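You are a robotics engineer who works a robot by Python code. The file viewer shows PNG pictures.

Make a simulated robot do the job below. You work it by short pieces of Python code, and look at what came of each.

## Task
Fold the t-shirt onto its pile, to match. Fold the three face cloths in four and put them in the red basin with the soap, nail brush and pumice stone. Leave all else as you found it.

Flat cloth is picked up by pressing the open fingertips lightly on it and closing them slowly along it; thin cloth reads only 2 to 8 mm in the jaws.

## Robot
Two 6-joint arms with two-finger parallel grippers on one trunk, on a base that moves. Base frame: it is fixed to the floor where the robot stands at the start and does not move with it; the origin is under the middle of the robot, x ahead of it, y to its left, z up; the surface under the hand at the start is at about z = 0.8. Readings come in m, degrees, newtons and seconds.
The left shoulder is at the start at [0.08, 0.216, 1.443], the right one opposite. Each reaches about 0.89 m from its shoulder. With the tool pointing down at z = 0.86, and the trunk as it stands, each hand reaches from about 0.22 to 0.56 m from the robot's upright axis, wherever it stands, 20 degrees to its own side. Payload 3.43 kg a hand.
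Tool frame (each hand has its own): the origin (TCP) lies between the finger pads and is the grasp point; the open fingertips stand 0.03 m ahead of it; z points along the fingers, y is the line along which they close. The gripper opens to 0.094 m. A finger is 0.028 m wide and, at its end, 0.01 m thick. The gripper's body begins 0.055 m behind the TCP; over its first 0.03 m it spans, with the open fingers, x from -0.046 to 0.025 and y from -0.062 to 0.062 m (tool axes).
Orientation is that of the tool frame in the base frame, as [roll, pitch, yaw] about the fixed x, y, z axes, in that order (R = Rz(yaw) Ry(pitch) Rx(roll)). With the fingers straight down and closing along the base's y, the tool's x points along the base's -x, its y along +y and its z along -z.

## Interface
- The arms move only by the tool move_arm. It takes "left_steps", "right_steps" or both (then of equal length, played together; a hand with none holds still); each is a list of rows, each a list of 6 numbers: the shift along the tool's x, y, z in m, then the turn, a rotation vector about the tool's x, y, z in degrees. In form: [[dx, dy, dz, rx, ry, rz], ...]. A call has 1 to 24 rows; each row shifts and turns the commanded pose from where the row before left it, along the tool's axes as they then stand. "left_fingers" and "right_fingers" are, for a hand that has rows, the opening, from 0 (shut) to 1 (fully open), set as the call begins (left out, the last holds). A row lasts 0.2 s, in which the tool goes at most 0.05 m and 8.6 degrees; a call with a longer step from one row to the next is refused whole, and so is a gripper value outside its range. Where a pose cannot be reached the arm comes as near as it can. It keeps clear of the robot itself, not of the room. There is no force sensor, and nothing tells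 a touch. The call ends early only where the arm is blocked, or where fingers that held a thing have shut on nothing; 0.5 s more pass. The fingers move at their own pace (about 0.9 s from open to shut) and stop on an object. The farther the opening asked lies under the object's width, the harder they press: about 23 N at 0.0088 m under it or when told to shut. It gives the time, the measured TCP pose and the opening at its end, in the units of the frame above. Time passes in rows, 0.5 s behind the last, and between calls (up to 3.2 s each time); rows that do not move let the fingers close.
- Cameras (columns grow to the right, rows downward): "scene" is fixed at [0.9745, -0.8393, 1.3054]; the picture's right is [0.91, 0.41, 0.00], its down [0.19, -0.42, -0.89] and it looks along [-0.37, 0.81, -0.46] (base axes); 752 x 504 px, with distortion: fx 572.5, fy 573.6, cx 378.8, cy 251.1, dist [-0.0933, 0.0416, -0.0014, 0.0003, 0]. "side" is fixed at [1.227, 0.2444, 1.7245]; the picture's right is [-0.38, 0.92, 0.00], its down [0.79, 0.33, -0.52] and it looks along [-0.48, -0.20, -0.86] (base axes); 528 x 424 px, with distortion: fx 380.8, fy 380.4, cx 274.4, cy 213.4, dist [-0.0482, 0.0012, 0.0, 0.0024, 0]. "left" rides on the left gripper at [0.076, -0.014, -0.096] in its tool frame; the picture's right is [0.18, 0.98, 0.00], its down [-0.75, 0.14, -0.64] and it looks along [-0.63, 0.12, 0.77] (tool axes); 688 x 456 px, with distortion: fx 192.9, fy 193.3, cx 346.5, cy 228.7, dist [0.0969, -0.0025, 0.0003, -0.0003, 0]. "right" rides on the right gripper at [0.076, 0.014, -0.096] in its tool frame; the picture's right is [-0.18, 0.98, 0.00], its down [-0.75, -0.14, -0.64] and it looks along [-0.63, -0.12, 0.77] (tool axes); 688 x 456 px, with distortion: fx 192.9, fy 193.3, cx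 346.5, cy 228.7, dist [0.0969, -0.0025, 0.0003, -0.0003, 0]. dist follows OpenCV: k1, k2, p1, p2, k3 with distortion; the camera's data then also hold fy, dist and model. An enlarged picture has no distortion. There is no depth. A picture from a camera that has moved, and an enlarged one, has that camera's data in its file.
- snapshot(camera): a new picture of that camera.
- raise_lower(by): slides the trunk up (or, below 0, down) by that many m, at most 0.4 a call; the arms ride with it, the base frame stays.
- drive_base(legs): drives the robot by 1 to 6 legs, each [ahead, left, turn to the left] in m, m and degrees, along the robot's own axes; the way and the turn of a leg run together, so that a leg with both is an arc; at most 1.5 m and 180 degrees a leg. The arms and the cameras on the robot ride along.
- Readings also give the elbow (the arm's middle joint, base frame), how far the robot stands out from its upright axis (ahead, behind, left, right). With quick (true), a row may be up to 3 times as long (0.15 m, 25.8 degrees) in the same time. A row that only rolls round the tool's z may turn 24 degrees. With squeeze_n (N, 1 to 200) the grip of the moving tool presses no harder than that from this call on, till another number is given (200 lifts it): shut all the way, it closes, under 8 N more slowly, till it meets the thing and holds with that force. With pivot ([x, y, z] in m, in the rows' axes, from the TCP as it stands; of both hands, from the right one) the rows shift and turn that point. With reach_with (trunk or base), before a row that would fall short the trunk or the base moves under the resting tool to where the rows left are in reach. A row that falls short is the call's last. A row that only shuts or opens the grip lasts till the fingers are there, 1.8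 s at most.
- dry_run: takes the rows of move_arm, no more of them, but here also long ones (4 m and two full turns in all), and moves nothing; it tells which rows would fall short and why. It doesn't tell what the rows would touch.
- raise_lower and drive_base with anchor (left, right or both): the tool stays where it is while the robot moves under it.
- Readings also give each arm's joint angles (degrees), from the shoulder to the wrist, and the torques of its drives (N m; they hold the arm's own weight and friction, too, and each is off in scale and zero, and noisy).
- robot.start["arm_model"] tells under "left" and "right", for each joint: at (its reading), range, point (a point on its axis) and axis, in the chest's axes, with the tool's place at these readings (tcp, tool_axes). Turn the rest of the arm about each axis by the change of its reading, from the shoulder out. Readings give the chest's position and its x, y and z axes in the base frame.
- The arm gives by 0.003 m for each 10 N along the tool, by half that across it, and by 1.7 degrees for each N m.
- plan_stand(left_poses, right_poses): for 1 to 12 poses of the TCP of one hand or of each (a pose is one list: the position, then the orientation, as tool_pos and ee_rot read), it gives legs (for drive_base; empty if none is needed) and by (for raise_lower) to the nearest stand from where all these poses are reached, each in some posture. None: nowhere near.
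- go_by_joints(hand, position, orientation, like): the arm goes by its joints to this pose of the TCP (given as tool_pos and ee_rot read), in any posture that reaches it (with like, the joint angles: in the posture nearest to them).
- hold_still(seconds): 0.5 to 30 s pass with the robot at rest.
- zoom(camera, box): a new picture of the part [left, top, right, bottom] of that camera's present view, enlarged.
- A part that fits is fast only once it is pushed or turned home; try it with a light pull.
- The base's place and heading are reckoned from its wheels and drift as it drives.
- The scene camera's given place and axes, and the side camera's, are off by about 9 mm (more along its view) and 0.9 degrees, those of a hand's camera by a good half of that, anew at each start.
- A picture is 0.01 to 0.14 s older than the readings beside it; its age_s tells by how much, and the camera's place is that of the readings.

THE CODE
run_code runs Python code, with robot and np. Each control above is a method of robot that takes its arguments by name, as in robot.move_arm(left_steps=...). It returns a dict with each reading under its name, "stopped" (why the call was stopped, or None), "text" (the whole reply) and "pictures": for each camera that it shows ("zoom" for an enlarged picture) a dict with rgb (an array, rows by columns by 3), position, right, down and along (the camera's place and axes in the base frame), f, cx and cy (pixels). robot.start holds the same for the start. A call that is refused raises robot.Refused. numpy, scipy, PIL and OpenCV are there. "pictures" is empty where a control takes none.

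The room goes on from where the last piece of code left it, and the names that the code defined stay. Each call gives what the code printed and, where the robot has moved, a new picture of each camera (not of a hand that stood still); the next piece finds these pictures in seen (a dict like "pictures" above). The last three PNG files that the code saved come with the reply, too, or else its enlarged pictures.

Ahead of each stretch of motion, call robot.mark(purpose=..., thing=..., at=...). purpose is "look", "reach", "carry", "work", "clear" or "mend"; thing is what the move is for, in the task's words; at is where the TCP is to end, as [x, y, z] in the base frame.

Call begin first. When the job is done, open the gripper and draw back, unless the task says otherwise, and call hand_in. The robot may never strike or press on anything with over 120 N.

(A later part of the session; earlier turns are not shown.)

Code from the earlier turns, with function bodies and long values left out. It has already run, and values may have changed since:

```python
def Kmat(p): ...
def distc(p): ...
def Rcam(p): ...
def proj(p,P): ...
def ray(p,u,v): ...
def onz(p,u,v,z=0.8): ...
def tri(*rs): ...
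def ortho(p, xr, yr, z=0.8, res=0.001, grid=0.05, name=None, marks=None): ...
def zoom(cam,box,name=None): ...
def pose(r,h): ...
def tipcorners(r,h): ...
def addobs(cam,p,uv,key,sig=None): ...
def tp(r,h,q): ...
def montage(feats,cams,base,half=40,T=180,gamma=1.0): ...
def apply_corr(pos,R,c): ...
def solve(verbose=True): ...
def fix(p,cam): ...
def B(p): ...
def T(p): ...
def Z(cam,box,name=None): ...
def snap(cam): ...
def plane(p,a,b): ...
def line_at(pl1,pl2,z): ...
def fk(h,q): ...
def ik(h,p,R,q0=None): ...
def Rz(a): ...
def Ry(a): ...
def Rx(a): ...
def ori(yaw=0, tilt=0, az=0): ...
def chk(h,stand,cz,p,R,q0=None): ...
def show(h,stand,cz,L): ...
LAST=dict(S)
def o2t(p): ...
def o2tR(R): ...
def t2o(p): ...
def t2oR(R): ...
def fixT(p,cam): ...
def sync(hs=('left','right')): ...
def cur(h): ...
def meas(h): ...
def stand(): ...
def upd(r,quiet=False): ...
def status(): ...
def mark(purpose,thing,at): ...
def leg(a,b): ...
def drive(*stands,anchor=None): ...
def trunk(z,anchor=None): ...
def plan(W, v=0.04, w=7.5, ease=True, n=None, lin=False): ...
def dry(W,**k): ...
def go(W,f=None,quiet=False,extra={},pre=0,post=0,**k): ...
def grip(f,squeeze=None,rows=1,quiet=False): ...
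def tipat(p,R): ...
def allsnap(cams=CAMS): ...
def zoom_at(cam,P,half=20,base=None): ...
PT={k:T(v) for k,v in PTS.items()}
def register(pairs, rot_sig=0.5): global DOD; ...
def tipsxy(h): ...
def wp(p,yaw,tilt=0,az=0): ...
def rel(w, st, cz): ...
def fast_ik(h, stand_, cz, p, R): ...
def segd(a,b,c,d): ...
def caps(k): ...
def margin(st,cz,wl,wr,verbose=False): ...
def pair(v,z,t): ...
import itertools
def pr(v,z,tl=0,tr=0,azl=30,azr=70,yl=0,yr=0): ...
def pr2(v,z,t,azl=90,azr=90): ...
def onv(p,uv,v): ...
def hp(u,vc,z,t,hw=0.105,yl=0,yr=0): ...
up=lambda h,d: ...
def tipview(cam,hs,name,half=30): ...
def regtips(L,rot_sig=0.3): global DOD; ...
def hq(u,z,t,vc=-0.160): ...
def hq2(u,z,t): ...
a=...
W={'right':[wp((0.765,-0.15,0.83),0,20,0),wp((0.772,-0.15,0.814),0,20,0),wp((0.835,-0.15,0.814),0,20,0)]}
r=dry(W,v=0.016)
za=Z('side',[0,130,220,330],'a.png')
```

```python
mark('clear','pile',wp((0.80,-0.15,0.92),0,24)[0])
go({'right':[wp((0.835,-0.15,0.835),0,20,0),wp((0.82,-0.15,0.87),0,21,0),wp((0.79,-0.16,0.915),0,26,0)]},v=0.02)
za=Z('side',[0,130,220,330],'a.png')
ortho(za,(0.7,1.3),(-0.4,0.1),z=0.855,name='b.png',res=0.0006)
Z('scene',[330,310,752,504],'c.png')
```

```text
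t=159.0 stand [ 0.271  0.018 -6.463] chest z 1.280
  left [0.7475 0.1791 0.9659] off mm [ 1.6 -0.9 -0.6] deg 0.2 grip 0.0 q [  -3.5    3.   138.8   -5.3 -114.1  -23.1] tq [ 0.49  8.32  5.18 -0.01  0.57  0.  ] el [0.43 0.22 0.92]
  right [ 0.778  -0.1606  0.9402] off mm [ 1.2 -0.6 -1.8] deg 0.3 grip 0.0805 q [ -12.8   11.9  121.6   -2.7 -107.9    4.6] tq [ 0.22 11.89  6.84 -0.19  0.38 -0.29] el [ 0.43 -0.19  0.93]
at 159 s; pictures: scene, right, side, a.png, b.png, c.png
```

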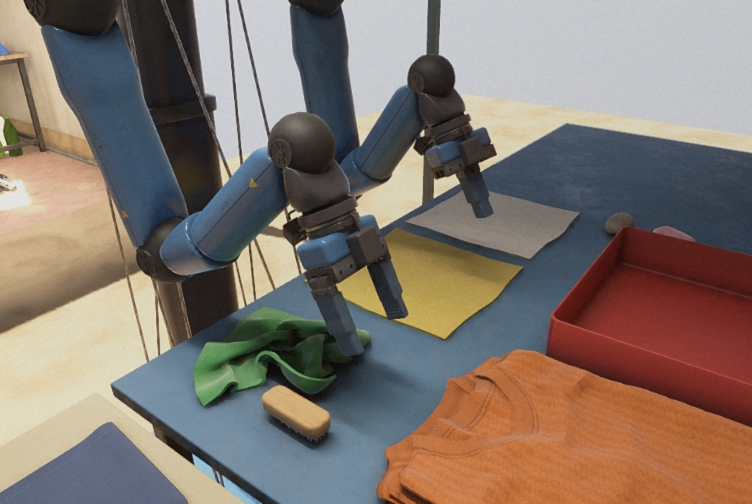

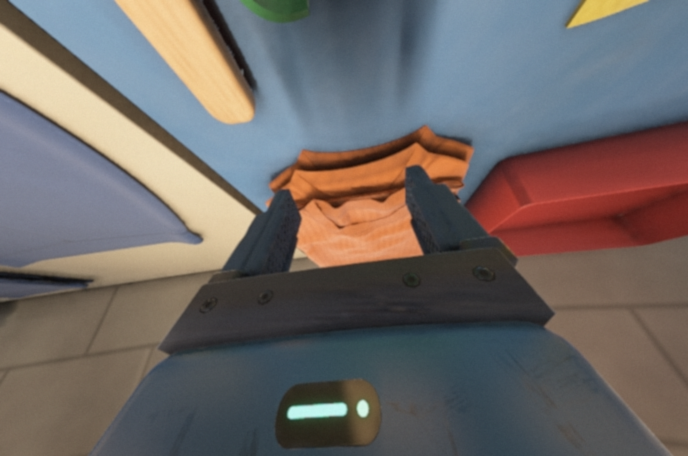

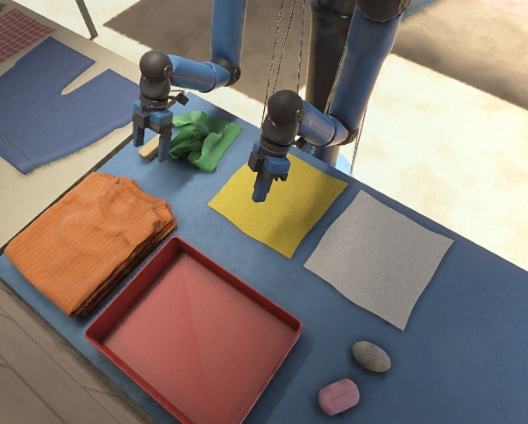

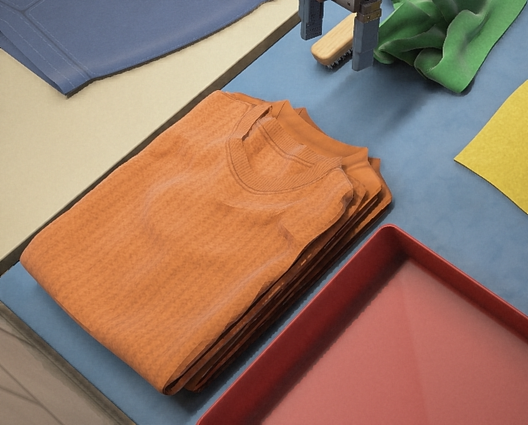

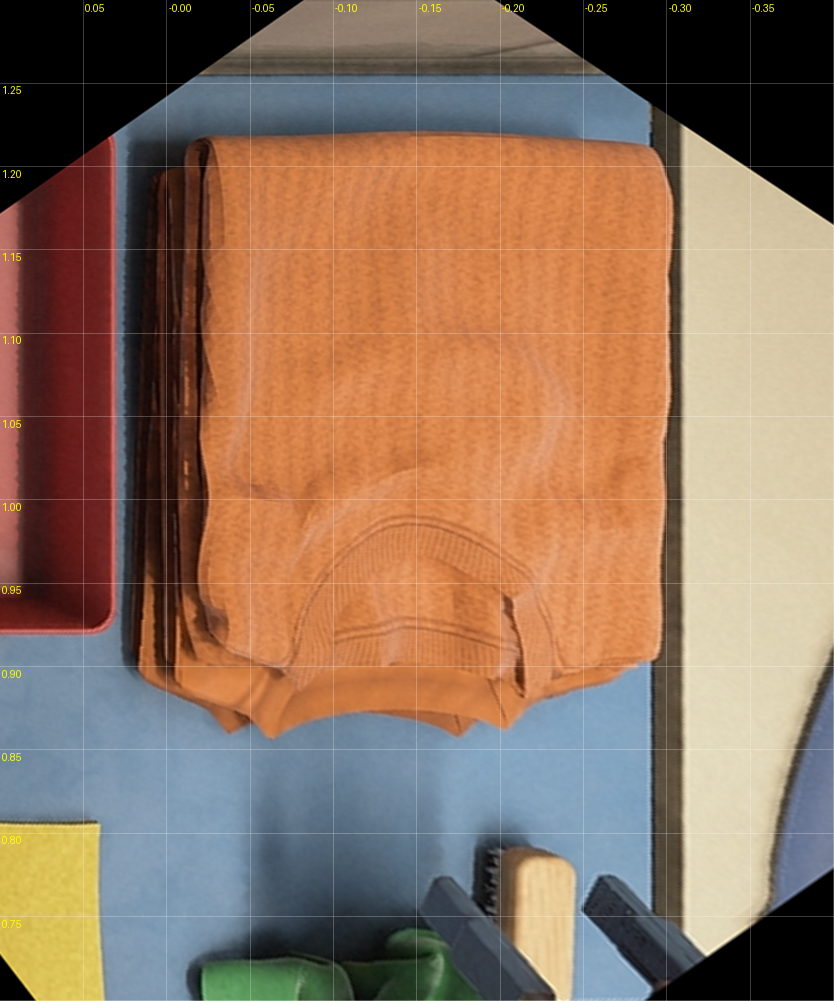

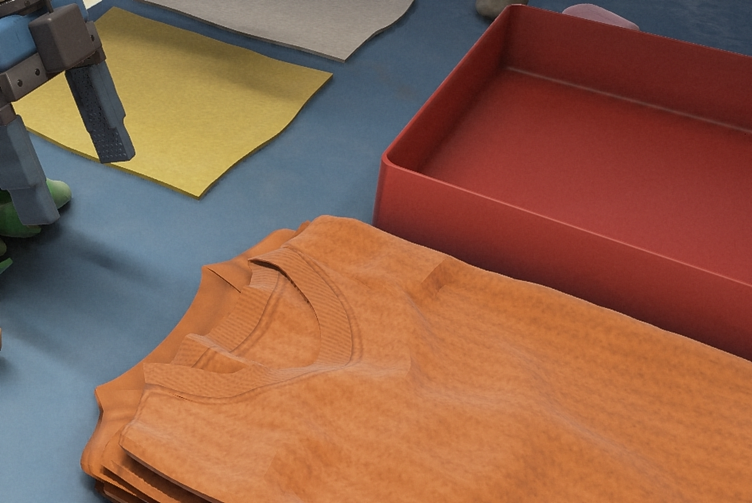

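```python
def fp(u,z,t,vl,vr): return wp((u,vl,z),-90,t,0),wp((u,vr,z),90,t,0)
F1=[(0.762,0.84,0),(0.762,.803,0),(0.684,.803,0),(0.67,.835,4),(0.63,.875,16),(0.58,.895,28),(0.53,.875,38),(0.482,.828,45),(0.44,.87,40)]
res=[]
for u,cz in itertools.product((0.02,0.04,0.06,0.08,0.10),(1.25,1.28,1.31,1.34)):
    res.append((min(margin((u,0.157,0),cz,*fp(*x,0.274,0.038)) for x in F1),u,cz))
print(np.round(sorted(res,reverse=True)[:8],3))
for x in F1: margin((0.06,0.157,0),1.28,*fp(*x,0.274,0.038),True)
ortho(Z('side',[190,125,470,345]),(0.44,0.84),(-0.05,0.68),z=0.8035,name='a.png',res=0.0006)
```

```text
[[ 0.027  0.1    1.34 ]
 [ 0.025  0.08   1.31 ]
 [ 0.019  0.1    1.31 ]
 [ 0.013  0.06   1.28 ]
 [ 0.006  0.08   1.34 ]
 [ 0.006  0.08   1.28 ]
 [-0.001  0.1    1.28 ]
 [-0.004  0.06   1.25 ]]
lq4 0.078 {'left': [-9, 53, 41, 94], 'right': [-9, 53, 42, 94]} 0.132
lq4 0.037 {'left': [-9, 54, 31, 86], 'right': [-9, 54, 32, 86]} 0.132
rbend 0.043 {'left': [-10, 34, 69, 103], 'right': [-10, 34, 69, 103]} 0.132
rbend 0.024 {'left': [-11, 30, 82, 108], 'right': [-11, 30, 82, 108]} 0.132
rbend 0.02 {'left': [-13, 19, 105, 109], 'right': [-13, 19, 106, 109]} 0.132
lbend 0.043 {'left': [-17, 7, 124, 103], 'right': [-16, 7, 124, 103]} 0.132
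rbody 0.036 {'left': [-22, -9, 133, 87], 'right': [-21, -9, 133, 87]} 0.132
lbody 0.032 {'left': [-29, -24, 131, 68], 'right': [-29, -24, 131, 68]} 0.132
rq4 0.013 {'left': [-33, -25, 143, 83], 'right': [-33, -25, 143, 83]} 0.132
at 159 s; pictures: a.png
```

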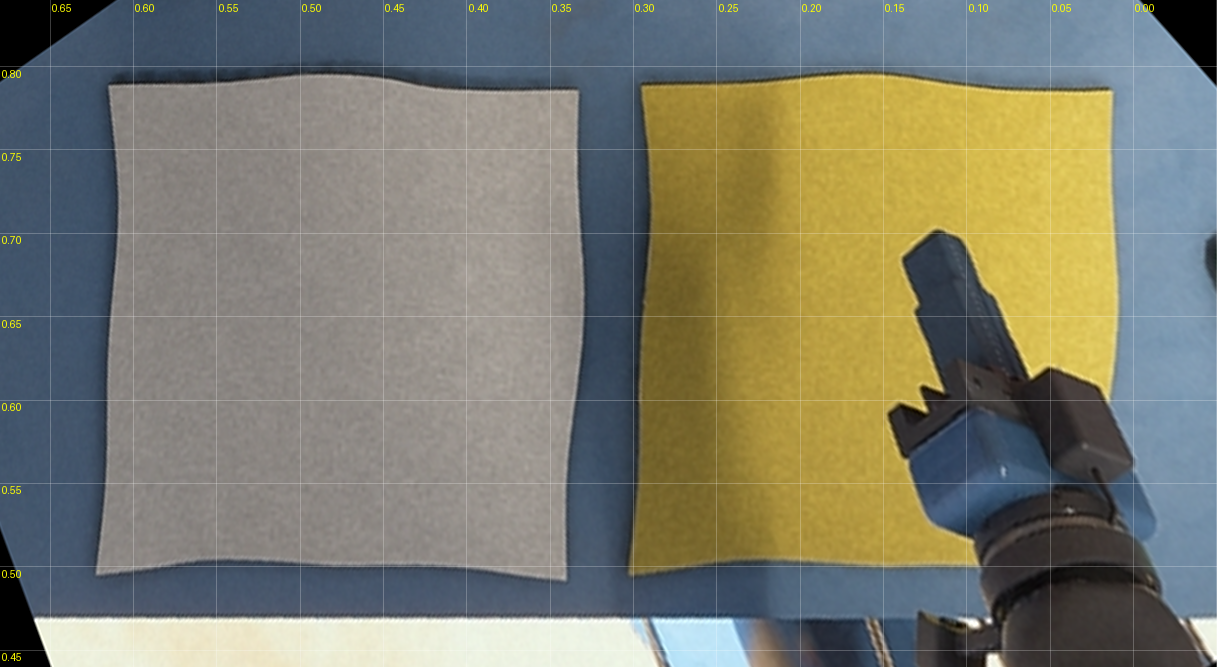

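```python
mark('reach','yellow face cloth',(0.762,0.274,0.833))
drive((0.068,0.157,0))
a=fp(0.755,0.855,0,0.274,0.038); m=fp(0.67,0.90,14,0.29,0.02)
W={'left':[wp((0.67,0.30,0.90),-60,16,0),a[0]],'right':[wp((0.67,0.02,0.89),45,14,0),a[1]]}
r=dry(W)
if 'every row' in r['text']:
    go(W,f={'left':0.04,'right':0.04})
    V=allsnap()
    ortho(V['left'],(0.45,0.85),(0.05,0.4),z=0.8035,name='a.png',res=0.0005,marks=tipsxy('left'))
    ortho(V['right'],(0.45,0.85),(-0.1,0.25),z=0.8035,name='b.png',res=0.0005,marks=tipsxy('right'))
```

```text
t=161.1 stand [ 0.064  0.168 -0.363] chest z 1.280
  left [0.521  0.374  0.9655] off mm [0. 0. 0.] deg 0.0 grip 0.0 q [  -3.5    2.9  138.8   -5.3 -114.1  -23.1] tq [-0.02  8.69  4.73 -0.14  0.5   0.05] el [0.2  0.38 0.92]
  right [0.5899 0.0404 0.9396] off mm [0. 0. 0.] deg 0.0 grip 0.0805 q [ -12.8   11.7  121.8   -2.7 -107.4    4.6] tq [ 1.08 11.92  7.16 -0.01  0.35 -0.26] el [ 0.25 -0.02  0.93]
13 rows: every row is in reach
t=164.6 stand [ 0.064  0.168 -0.363] chest z 1.280
  left [0.7542 0.2754 0.8858] off mm [-0.8  1.4  0.8] deg 0.1 grip 0.04 q [ -9.7  49.7  50.    0.1 -99.6 -80. ] tq [ 0.44 21.3   7.12  0.04 -0.02 -0.01] el [0.44 0.33 1.07]
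  right [0.7539 0.0395 0.8855] off mm [-1.1  1.5  0.5] deg 0.2 grip 0.0406 q [  -8.5   49.2   50.8   -0.1 -100.   -81.6] tq [ 0.67 21.05  8.36 -0.11 -0.11 -0.21] el [ 0.44 -0.01  1.07]
at 165 s; pictures: scene, right, left, side, a.png, b.png
```

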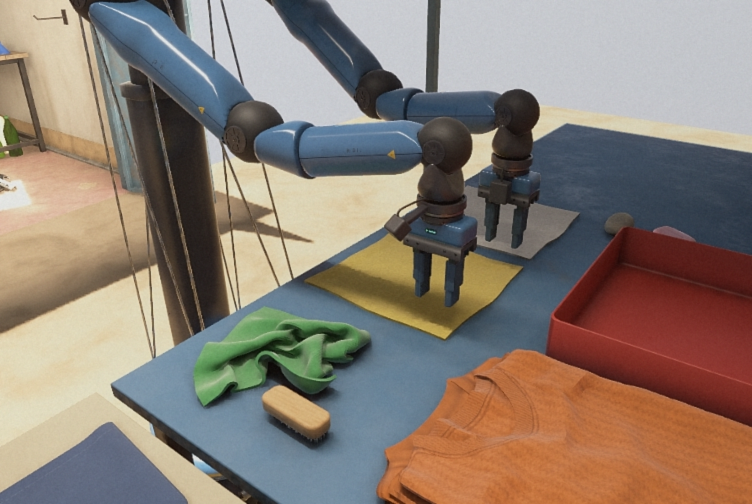

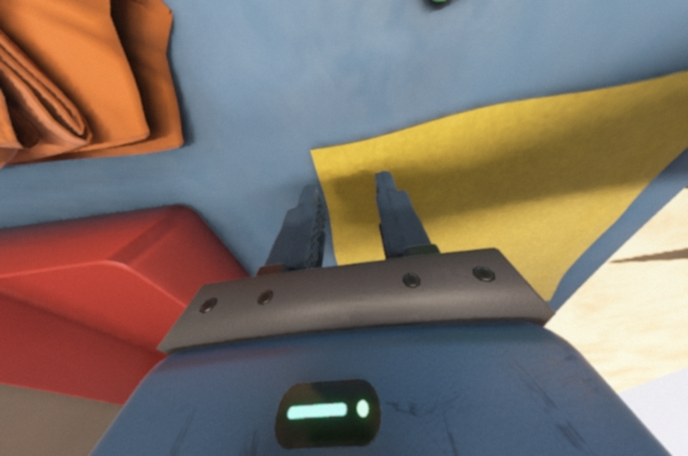

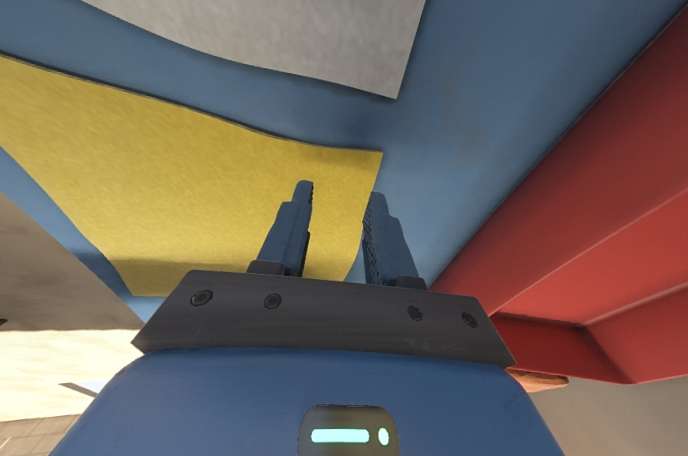

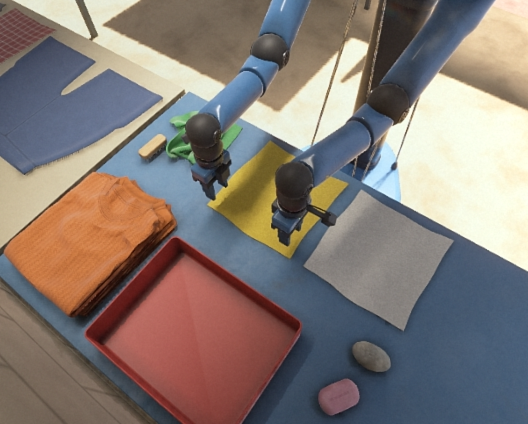

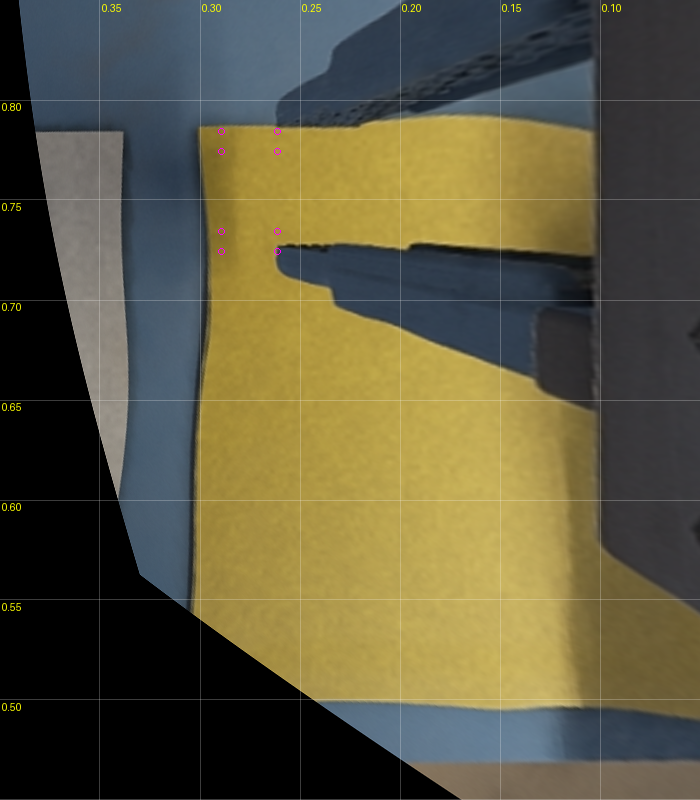

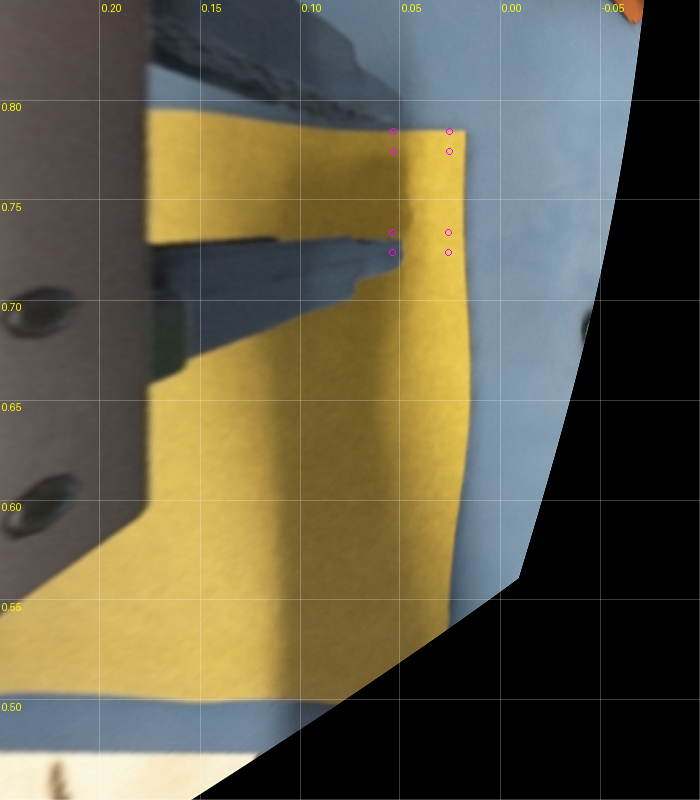

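```python
register([((0.7865,0.3002),PT['y_fl']),((0.784,0.3383),PT['g_fr']),((0.7845,0.0175),PT['y_fr'])])
def two(L): return {'left':[x[0] for x in L],'right':[x[1] for x in L]}
mark('reach','yellow face cloth',(0.764,0.272,0.831))
go(two([(wp((0.764,0.272,0.815),-90),wp((0.7615,0.038,0.815),90)),(wp((0.764,0.272,0.801),-90),wp((0.7615,0.038,0.801),90))]),v=0.018)
off=[(meas(h)[0]-cur(h)[0])[2] for h in('left','right')]
if min(off)>0.0005:
    mark('work','yellow face cloth',(0.686,0.272,0.831))
    go(two([(wp((0.686,0.272,0.801),-90),wp((0.6835,0.038,0.801),90))]),v=0.016)
Z('scene',[240,200,540,360],'c.png')
ortho(Z('side',[190,105,400,290]),(0.38,0.84),(-0.1,0.4),z=0.8035,name='a.png',res=0.0006)
```

```text
shift [ 0.0021 -0.0039 -0.041 ] res mm [-0.2  0.1  0.2  0.4  0.1 -0.5] DOD [0.0101 0.004  0.3463]
t=166.1 stand [ 0.066  0.165 -0.404] chest z 1.281
  left [0.7638 0.2726 0.8339] off mm [-0.2  0.6  2.9] deg 0.1 grip 0.0399 q [ -9.5  53.3  33.5   0.  -86.7 -80.3] tq [ 0.71 19.36  5.54  0.01 -0.04  0.  ] el [0.45 0.33 1.09]
  right [0.7604 0.0392 0.8344] off mm [-1.1  1.2  3.4] deg 0.2 grip 0.0404 q [ -8.7  51.7  36.7  -0.1 -88.3 -81.3] tq [ 0.39 19.3   7.18 -0.05 -0.02 -0.26] el [ 0.45 -0.01  1.08]
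t=167.6 stand [ 0.066  0.165 -0.404] chest z 1.280
  left [0.6865 0.2725 0.834 ] off mm [0.5 0.5 3. ] deg 0.4 grip 0.0399 q [ -10.9   33.9   69.6    0.1 -103.2  -78.8] tq [ 0.5  16.14  4.65 -0.01 -0.38 -0.02] el [0.37 0.33 1.  ]
  right [0.6834 0.0394 0.8343] off mm [-0.1  1.4  3.3] deg 0.5 grip 0.0403 q [  -9.9   33.2   70.9   -0.1 -103.8  -80.1] tq [ 0.44 15.8   6.27 -0.04 -0.48 -0.24] el [ 0.37 -0.01  1.  ]
at 168 s; pictures: scene, right, left, side, c.png, a.png
```

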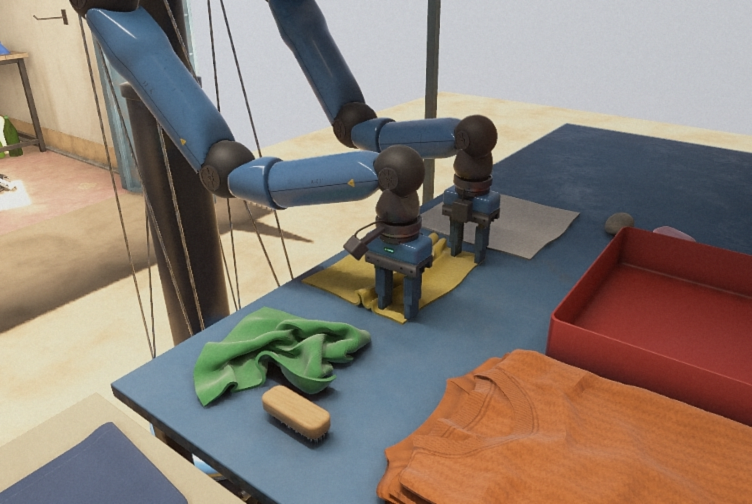

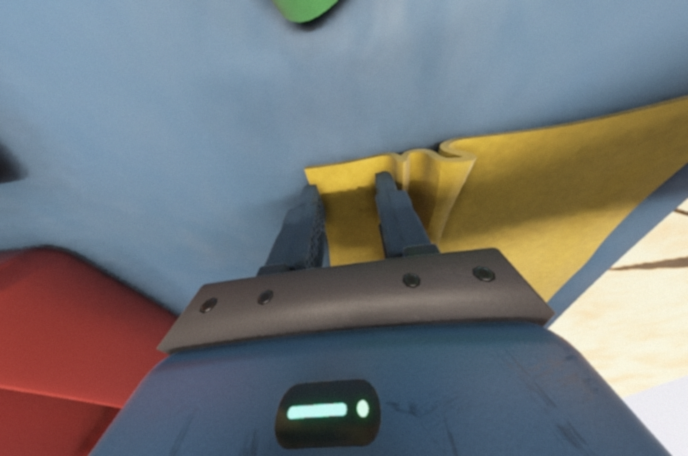

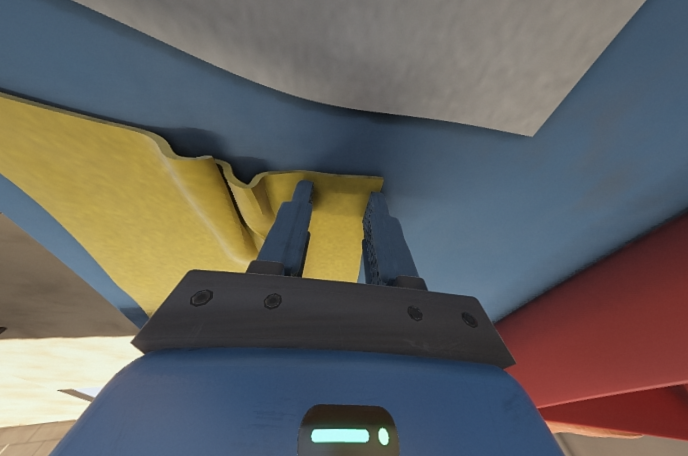

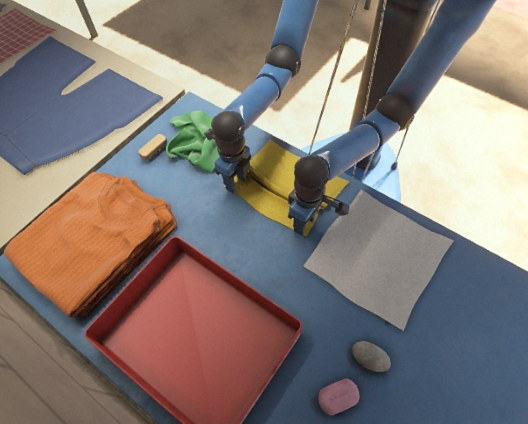

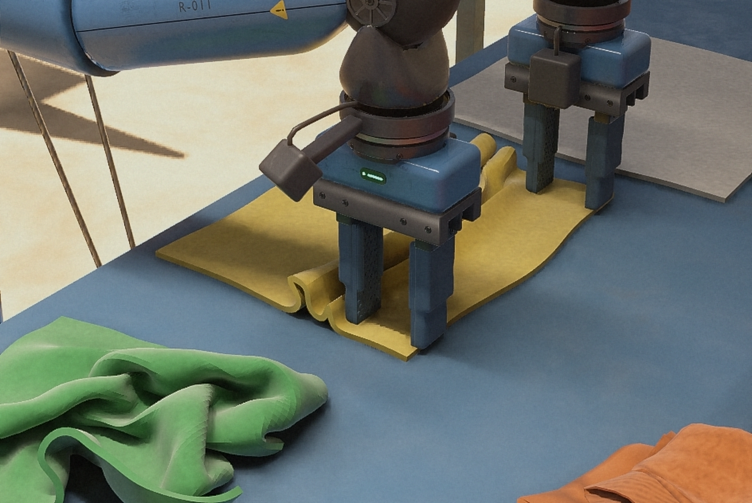

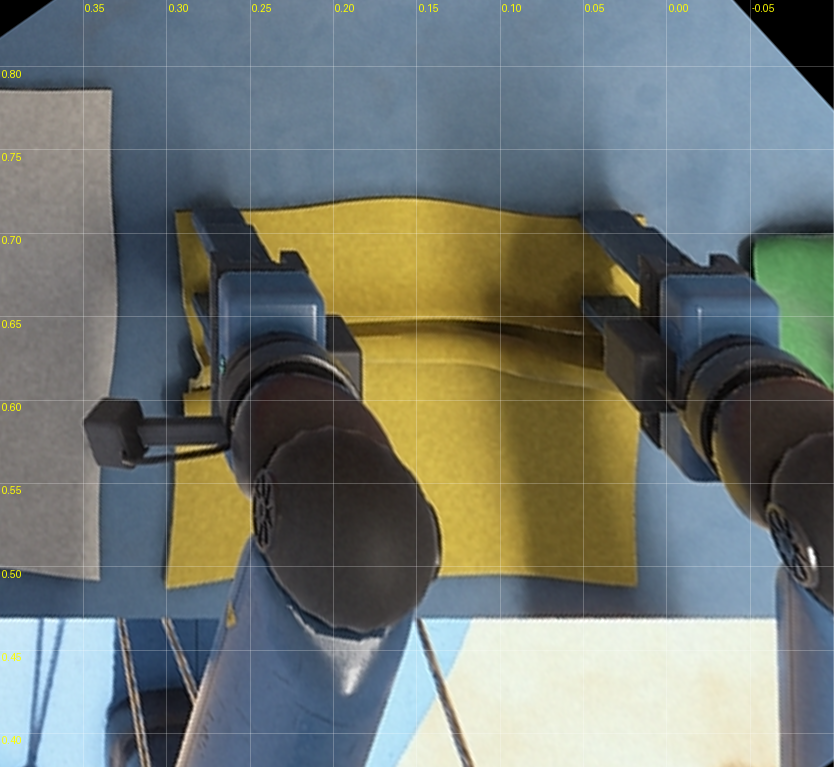

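```python
mark('mend','yellow face cloth',(0.70,0.272,0.93))
grip({'left':0,'right':0},squeeze=7.5)
Z('scene',[350,255,470,335],'b.png')
L=[(wp((u+0.001,0.272,z),-90,t,0),wp((u-0.001,0.038,z),90,t,0)) for u,z,t in [(0.70,0.835,3),(0.712,0.875,9),(0.695,0.905,16)]]
r=dry(two(L),v=0.03)
if 'every row' in r['text']: go(two(L),v=0.03,extra={'squeeze_n':200})
Z('scene',[260,160,540,360],'c.png')
ortho(Z('side',[190,105,400,290]),(0.38,0.84),(-0.1,0.4),z=0.8035,name='a.png',res=0.0006)
```

```text
t=171.4 stand [ 0.066  0.165 -0.404] chest z 1.280
  left [0.6857 0.2725 0.8339] off mm [-0.3  0.5  2.9] deg 0.5 grip 0.0057 q [ -10.8   34.    69.5    0.2 -103.3  -78.6] tq [ 0.74 16.35  5.31 -0.07  0.21 -0.04] el [0.37 0.33 1.  ]
  right [0.6822 0.0397 0.8342] off mm [-1.3  1.7  3.2] deg 0.2 grip 0.0047 q [ -10.    33.2   70.8   -0.2 -104.   -80.4] tq [-0.18 15.8   6.94 -0.08  0.17 -0.28] el [ 0.37 -0.01  1.  ]
5 rows: every row is in reach
t=173.6 stand [ 0.066  0.165 -0.404] chest z 1.280
  left [0.6871 0.2726 0.9353] off mm [-0.6  0.6  1.5] deg 0.2 grip 0.0046 q [ -12.1   29.9   94.3   -3.5 -108.6  -79. ] tq [ 1.05 17.57  6.   -0.17  0.4   0.  ] el [0.35 0.33 0.98]
  right [0.6843 0.0388 0.9347] off mm [-1.4  0.8  0.9] deg 0.1 grip 0.0043 q [ -10.9   29.3   95.3   -3.2 -108.8  -80.8] tq [ 1.1  16.61  7.84 -0.26  0.23 -0.28] el [ 0.35 -0.01  0.98]
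at 174 s; pictures: scene, right, left, side, b.png, c.png, a.png
```

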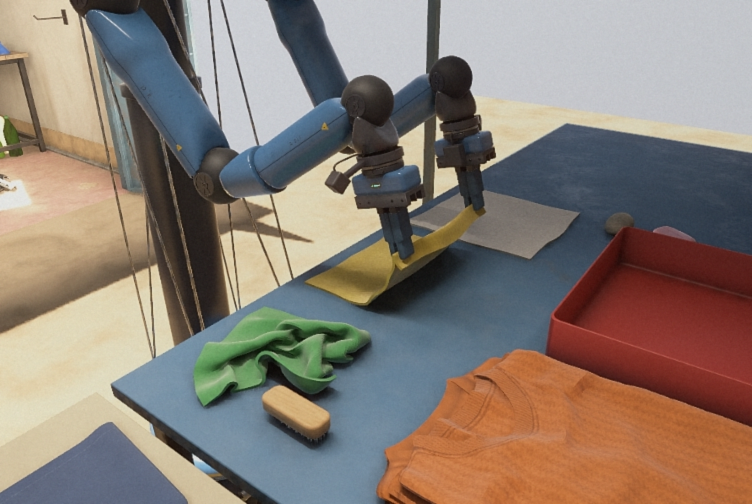

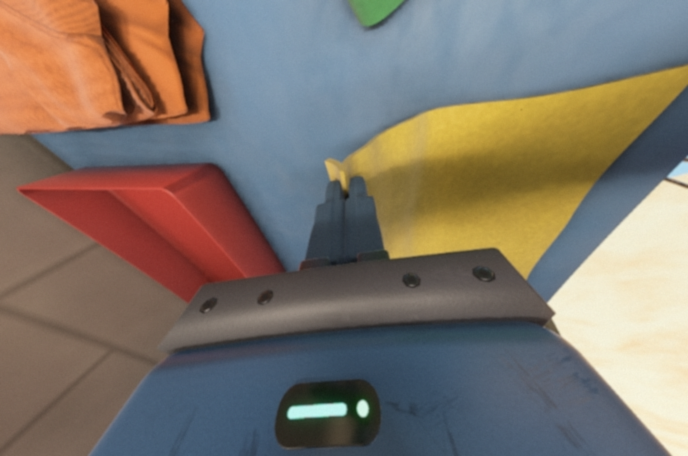

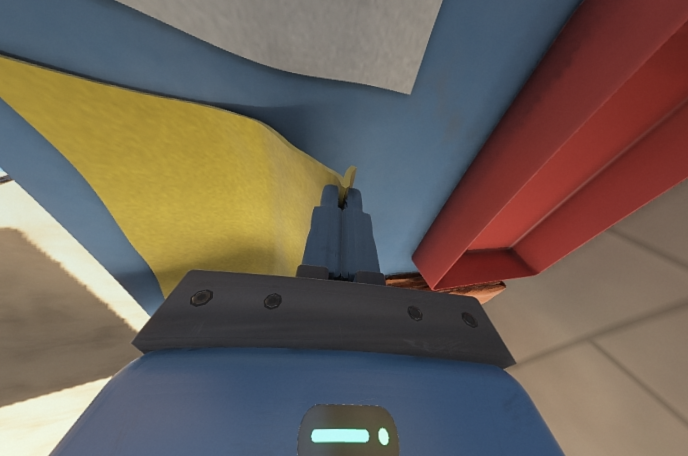

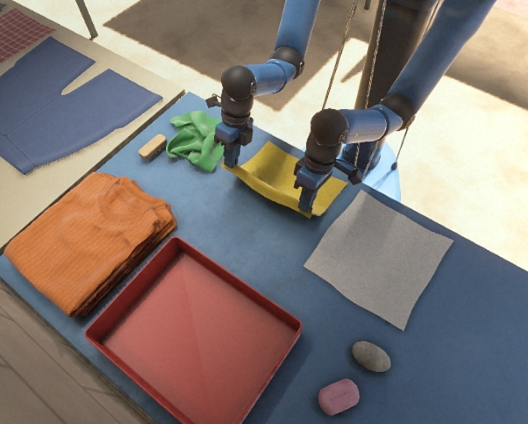

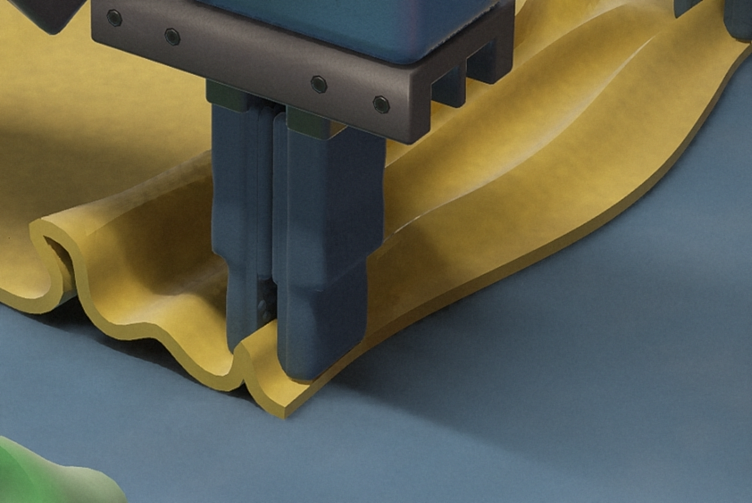

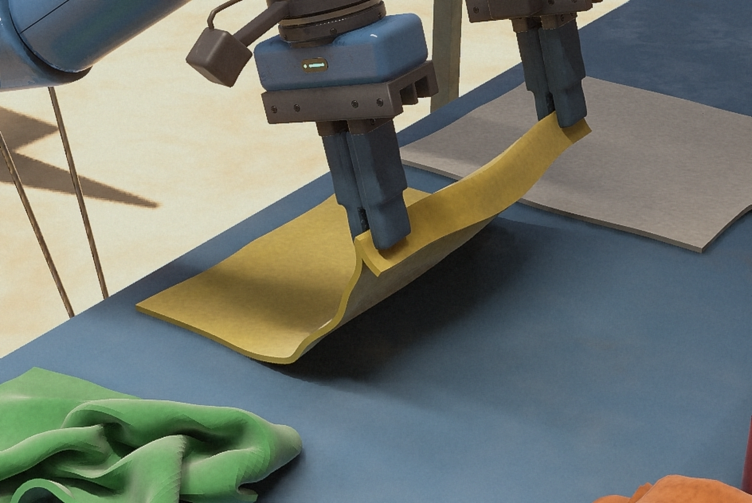

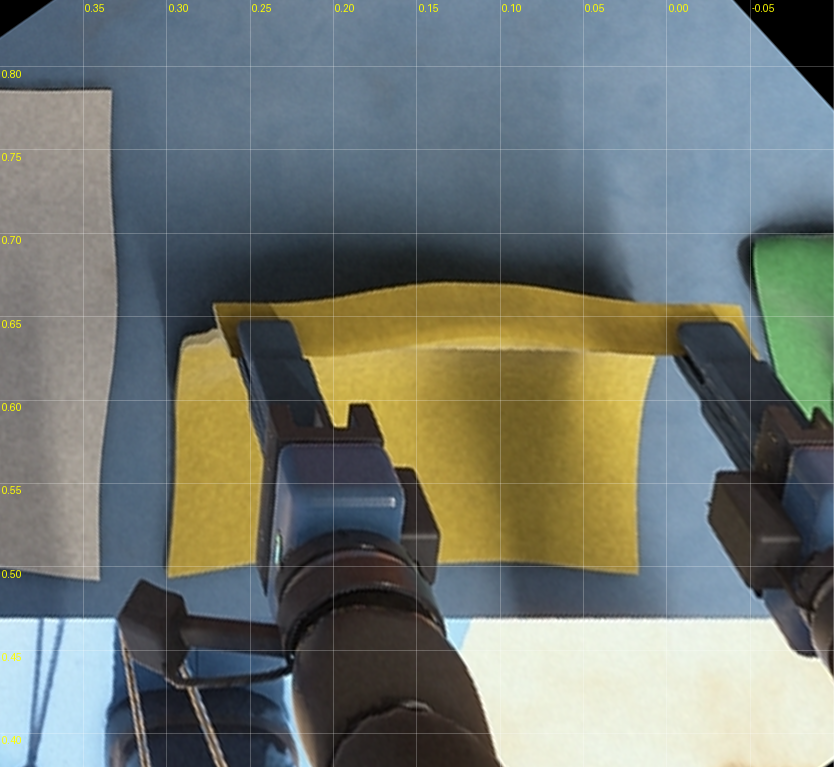

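```python
import inspect
print(status())
print(stand())
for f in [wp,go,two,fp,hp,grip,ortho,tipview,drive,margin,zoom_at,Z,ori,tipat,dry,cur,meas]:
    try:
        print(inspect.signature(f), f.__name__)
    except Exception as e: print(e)
S=allsnap()
print(type(S))
```

```text
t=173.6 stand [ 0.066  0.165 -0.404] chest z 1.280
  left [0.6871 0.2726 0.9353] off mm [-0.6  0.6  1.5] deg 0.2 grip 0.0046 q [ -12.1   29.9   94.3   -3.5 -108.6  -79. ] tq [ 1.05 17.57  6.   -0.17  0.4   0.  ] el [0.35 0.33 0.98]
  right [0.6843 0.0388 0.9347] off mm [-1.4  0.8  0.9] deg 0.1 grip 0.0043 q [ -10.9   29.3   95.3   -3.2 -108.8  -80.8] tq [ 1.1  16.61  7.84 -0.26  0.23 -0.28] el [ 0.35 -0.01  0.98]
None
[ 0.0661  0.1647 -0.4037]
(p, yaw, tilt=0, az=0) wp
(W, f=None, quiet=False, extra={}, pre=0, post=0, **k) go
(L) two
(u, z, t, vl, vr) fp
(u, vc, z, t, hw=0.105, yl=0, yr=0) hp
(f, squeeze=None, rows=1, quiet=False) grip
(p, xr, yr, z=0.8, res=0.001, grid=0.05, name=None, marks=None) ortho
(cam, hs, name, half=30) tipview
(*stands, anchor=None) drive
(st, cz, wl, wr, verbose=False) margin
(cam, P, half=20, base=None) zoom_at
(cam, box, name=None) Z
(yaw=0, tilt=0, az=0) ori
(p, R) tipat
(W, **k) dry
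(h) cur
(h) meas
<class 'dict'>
at 174 s; pictures: none, as the robot has not moved
```

```python
from PIL import Image
print(S.keys())
Image.fromarray(S['scene']['rgb']).save('a_scene.png')
Image.fromarray(S['side']['rgb']).resize((1056,848)).save('a_side.png')
Image.fromarray(np.hstack([S['left']['rgb'],S['right']['rgb']])).save('a_h.png')
print(cur('left'),cur('right'))
print(fp(0.6,0.9,20,0.27,0.04))
```

```text
dict_keys(['scene', 'side', 'left', 'right'])
(array([0.6877, 0.272 , 0.9338]), array([[ 0.    ,  0.9613,  0.2756],
       [ 1.    ,  0.    , -0.    ],
       [-0.    ,  0.2756, -0.9613]])) (array([0.6857, 0.038 , 0.9338]), array([[-0.    , -0.9613,  0.2756],
       [-1.    , -0.    ,  0.    ],
       [-0.    , -0.2756, -0.9613]]))
((array([0.5897, 0.27  , 0.9282]), array([[-0.    ,  0.9397,  0.342 ],
       [ 1.    ,  0.    ,  0.    ],
       [-0.    ,  0.342 , -0.9397]])), (array([0.5897, 0.04  , 0.9282]), array([[-0.    , -0.9397,  0.342 ],
       [-1.    ,  0.    ,  0.    ],
       [-0.    , -0.342 , -0.9397]])))
at 174 s; pictures: a_scene.png, a_side.png, a_h.png
```

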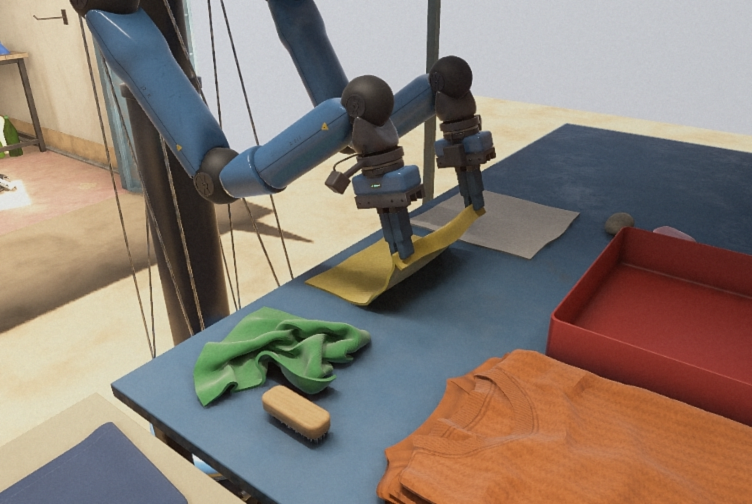

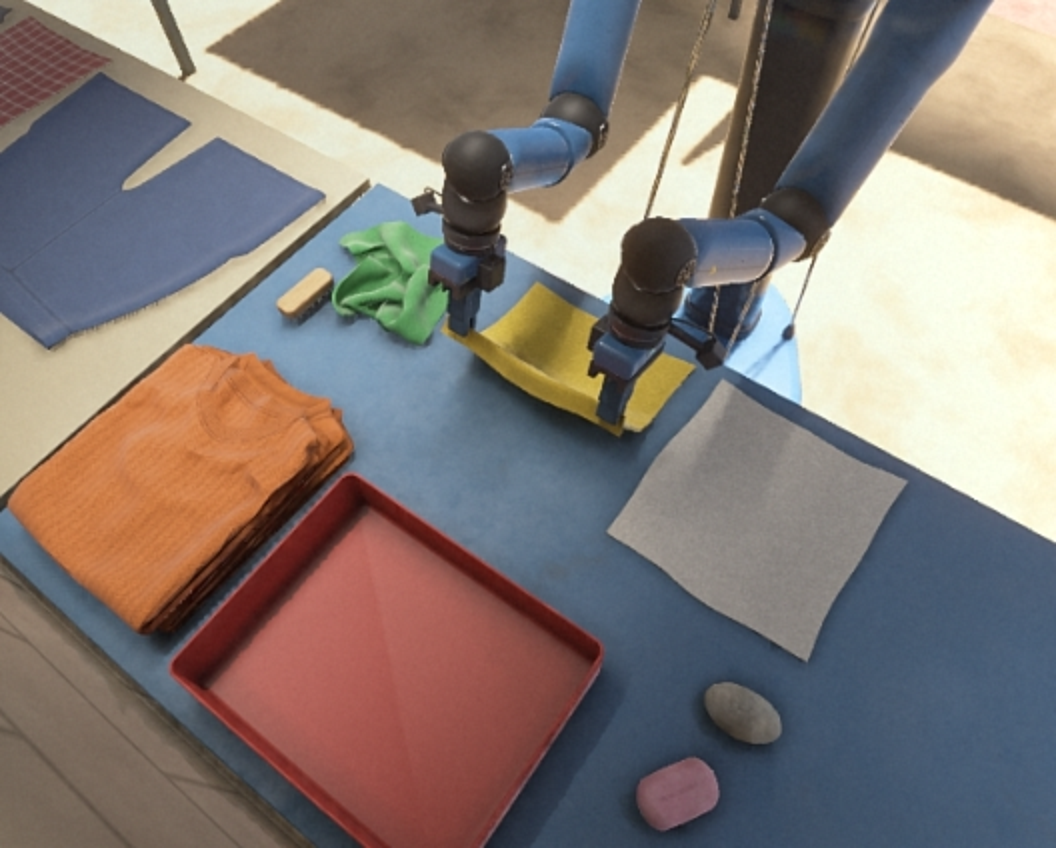

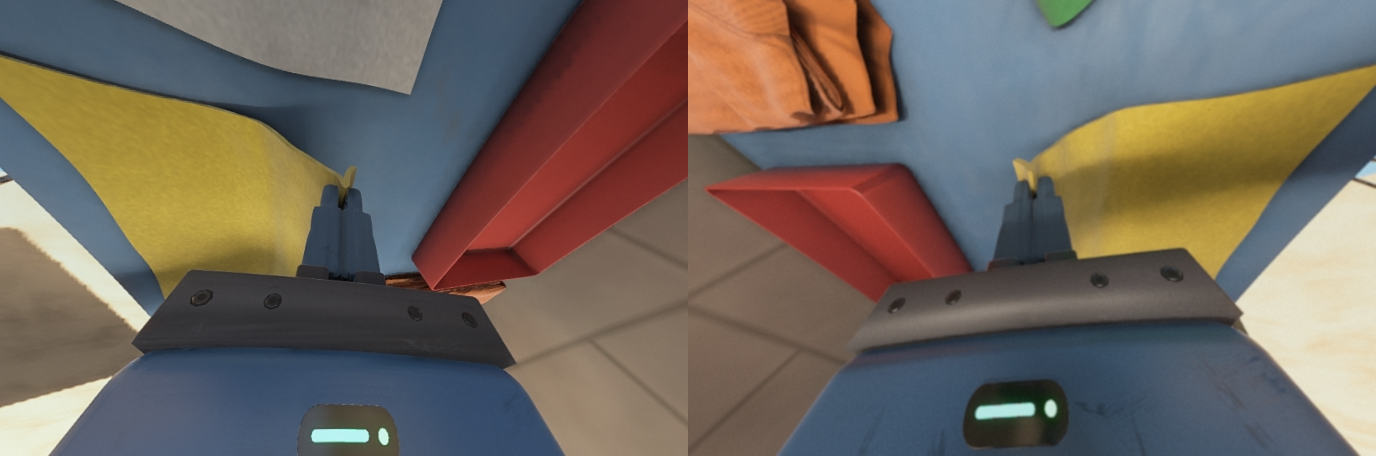

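```python
z1=Z('scene',[290,180,510,320],'z1.png')
z2=Z('side',[200,125,360,235],'z2.png')
pl=S['left'];pr=S['right']
a=Image.fromarray(pl['rgb'][130:250,280:420]).resize((840,720),Image.BICUBIC)
b=Image.fromarray(pr['rgb'][130:250,280:420]).resize((840,720),Image.BICUBIC)
Image.fromarray(np.hstack([np.array(a),np.array(b)])).save('z3.png')
```

```text
at 174 s; pictures: z1.png, z2.png, z3.png
```

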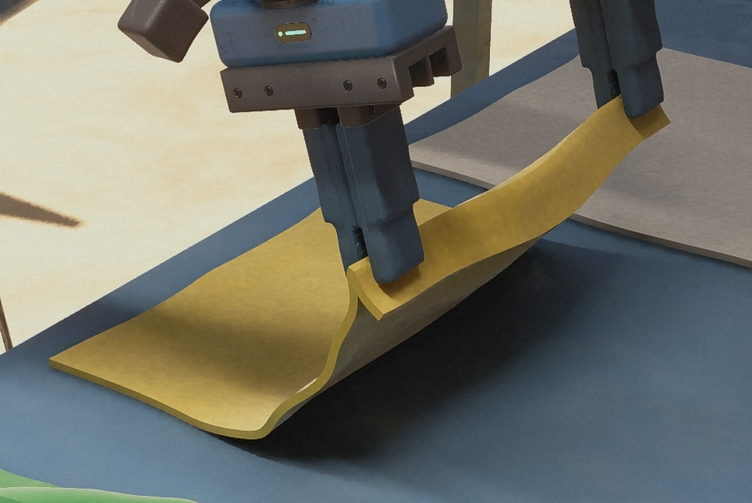

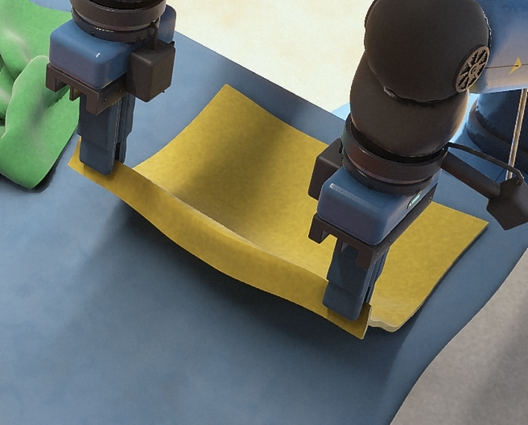

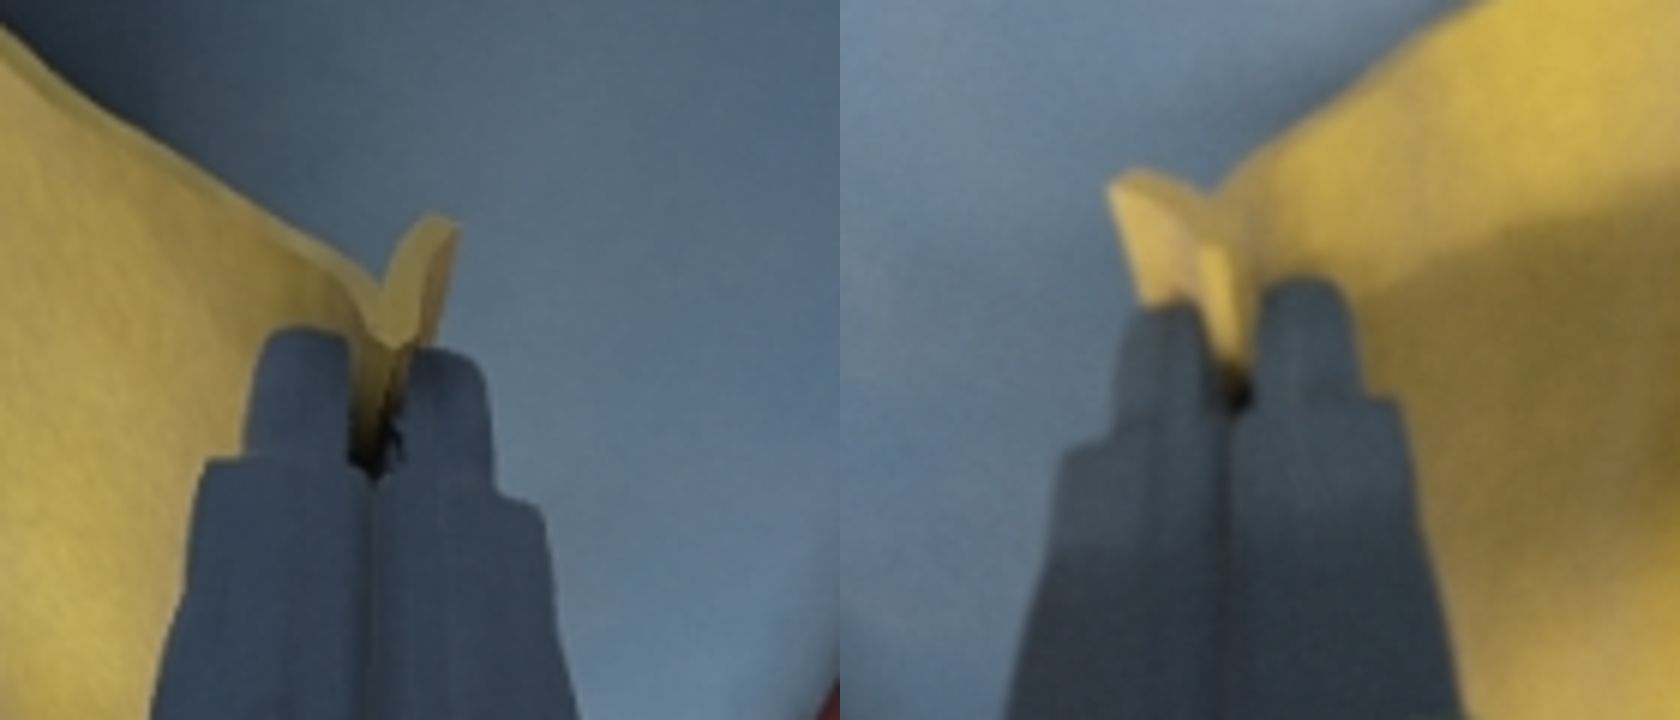

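```python
L=[fp(0.635,0.905,28,0.273,0.039),fp(0.578,0.868,38,0.275,0.040),fp(0.536,0.826,45,0.276,0.040)]
W=two(L)
r=dry(W); print(r['text'][:300])
if 'every row' in r['text']:
    mark('work','yellow face cloth',L[-1][0][0])
    go(W)
    z1=Z('scene',[270,200,490,345],'z1.png')
    z2=Z('side',[210,120,370,240],'z2.png')
```

```text
7 rows: every row is in reach
every row is in reach
t=176.3 stand [ 0.066  0.165 -0.404] chest z 1.280
  left [0.5138 0.2758 0.8478] off mm [-1.  -0.2  0.6] deg 0.3 grip 0.0046 q [-24.5 -16.2 125.7 -18.4 -68.4 -64.8] tq [ 1.31  3.49  6.65 -0.67  0.74 -0.05] el [0.09 0.41 0.92]
  right [0.5135 0.0401 0.8483] off mm [-1.2  0.1  1.1] deg 0.2 grip 0.0043 q [-22.6 -16.8 126.1 -17.  -67.4 -67.2] tq [ 1.54  4.59  8.5  -0.73  0.66 -0.31] el [ 0.08 -0.08  0.92]
at 176 s; pictures: scene, right, left, side, z1.png, z2.png
```

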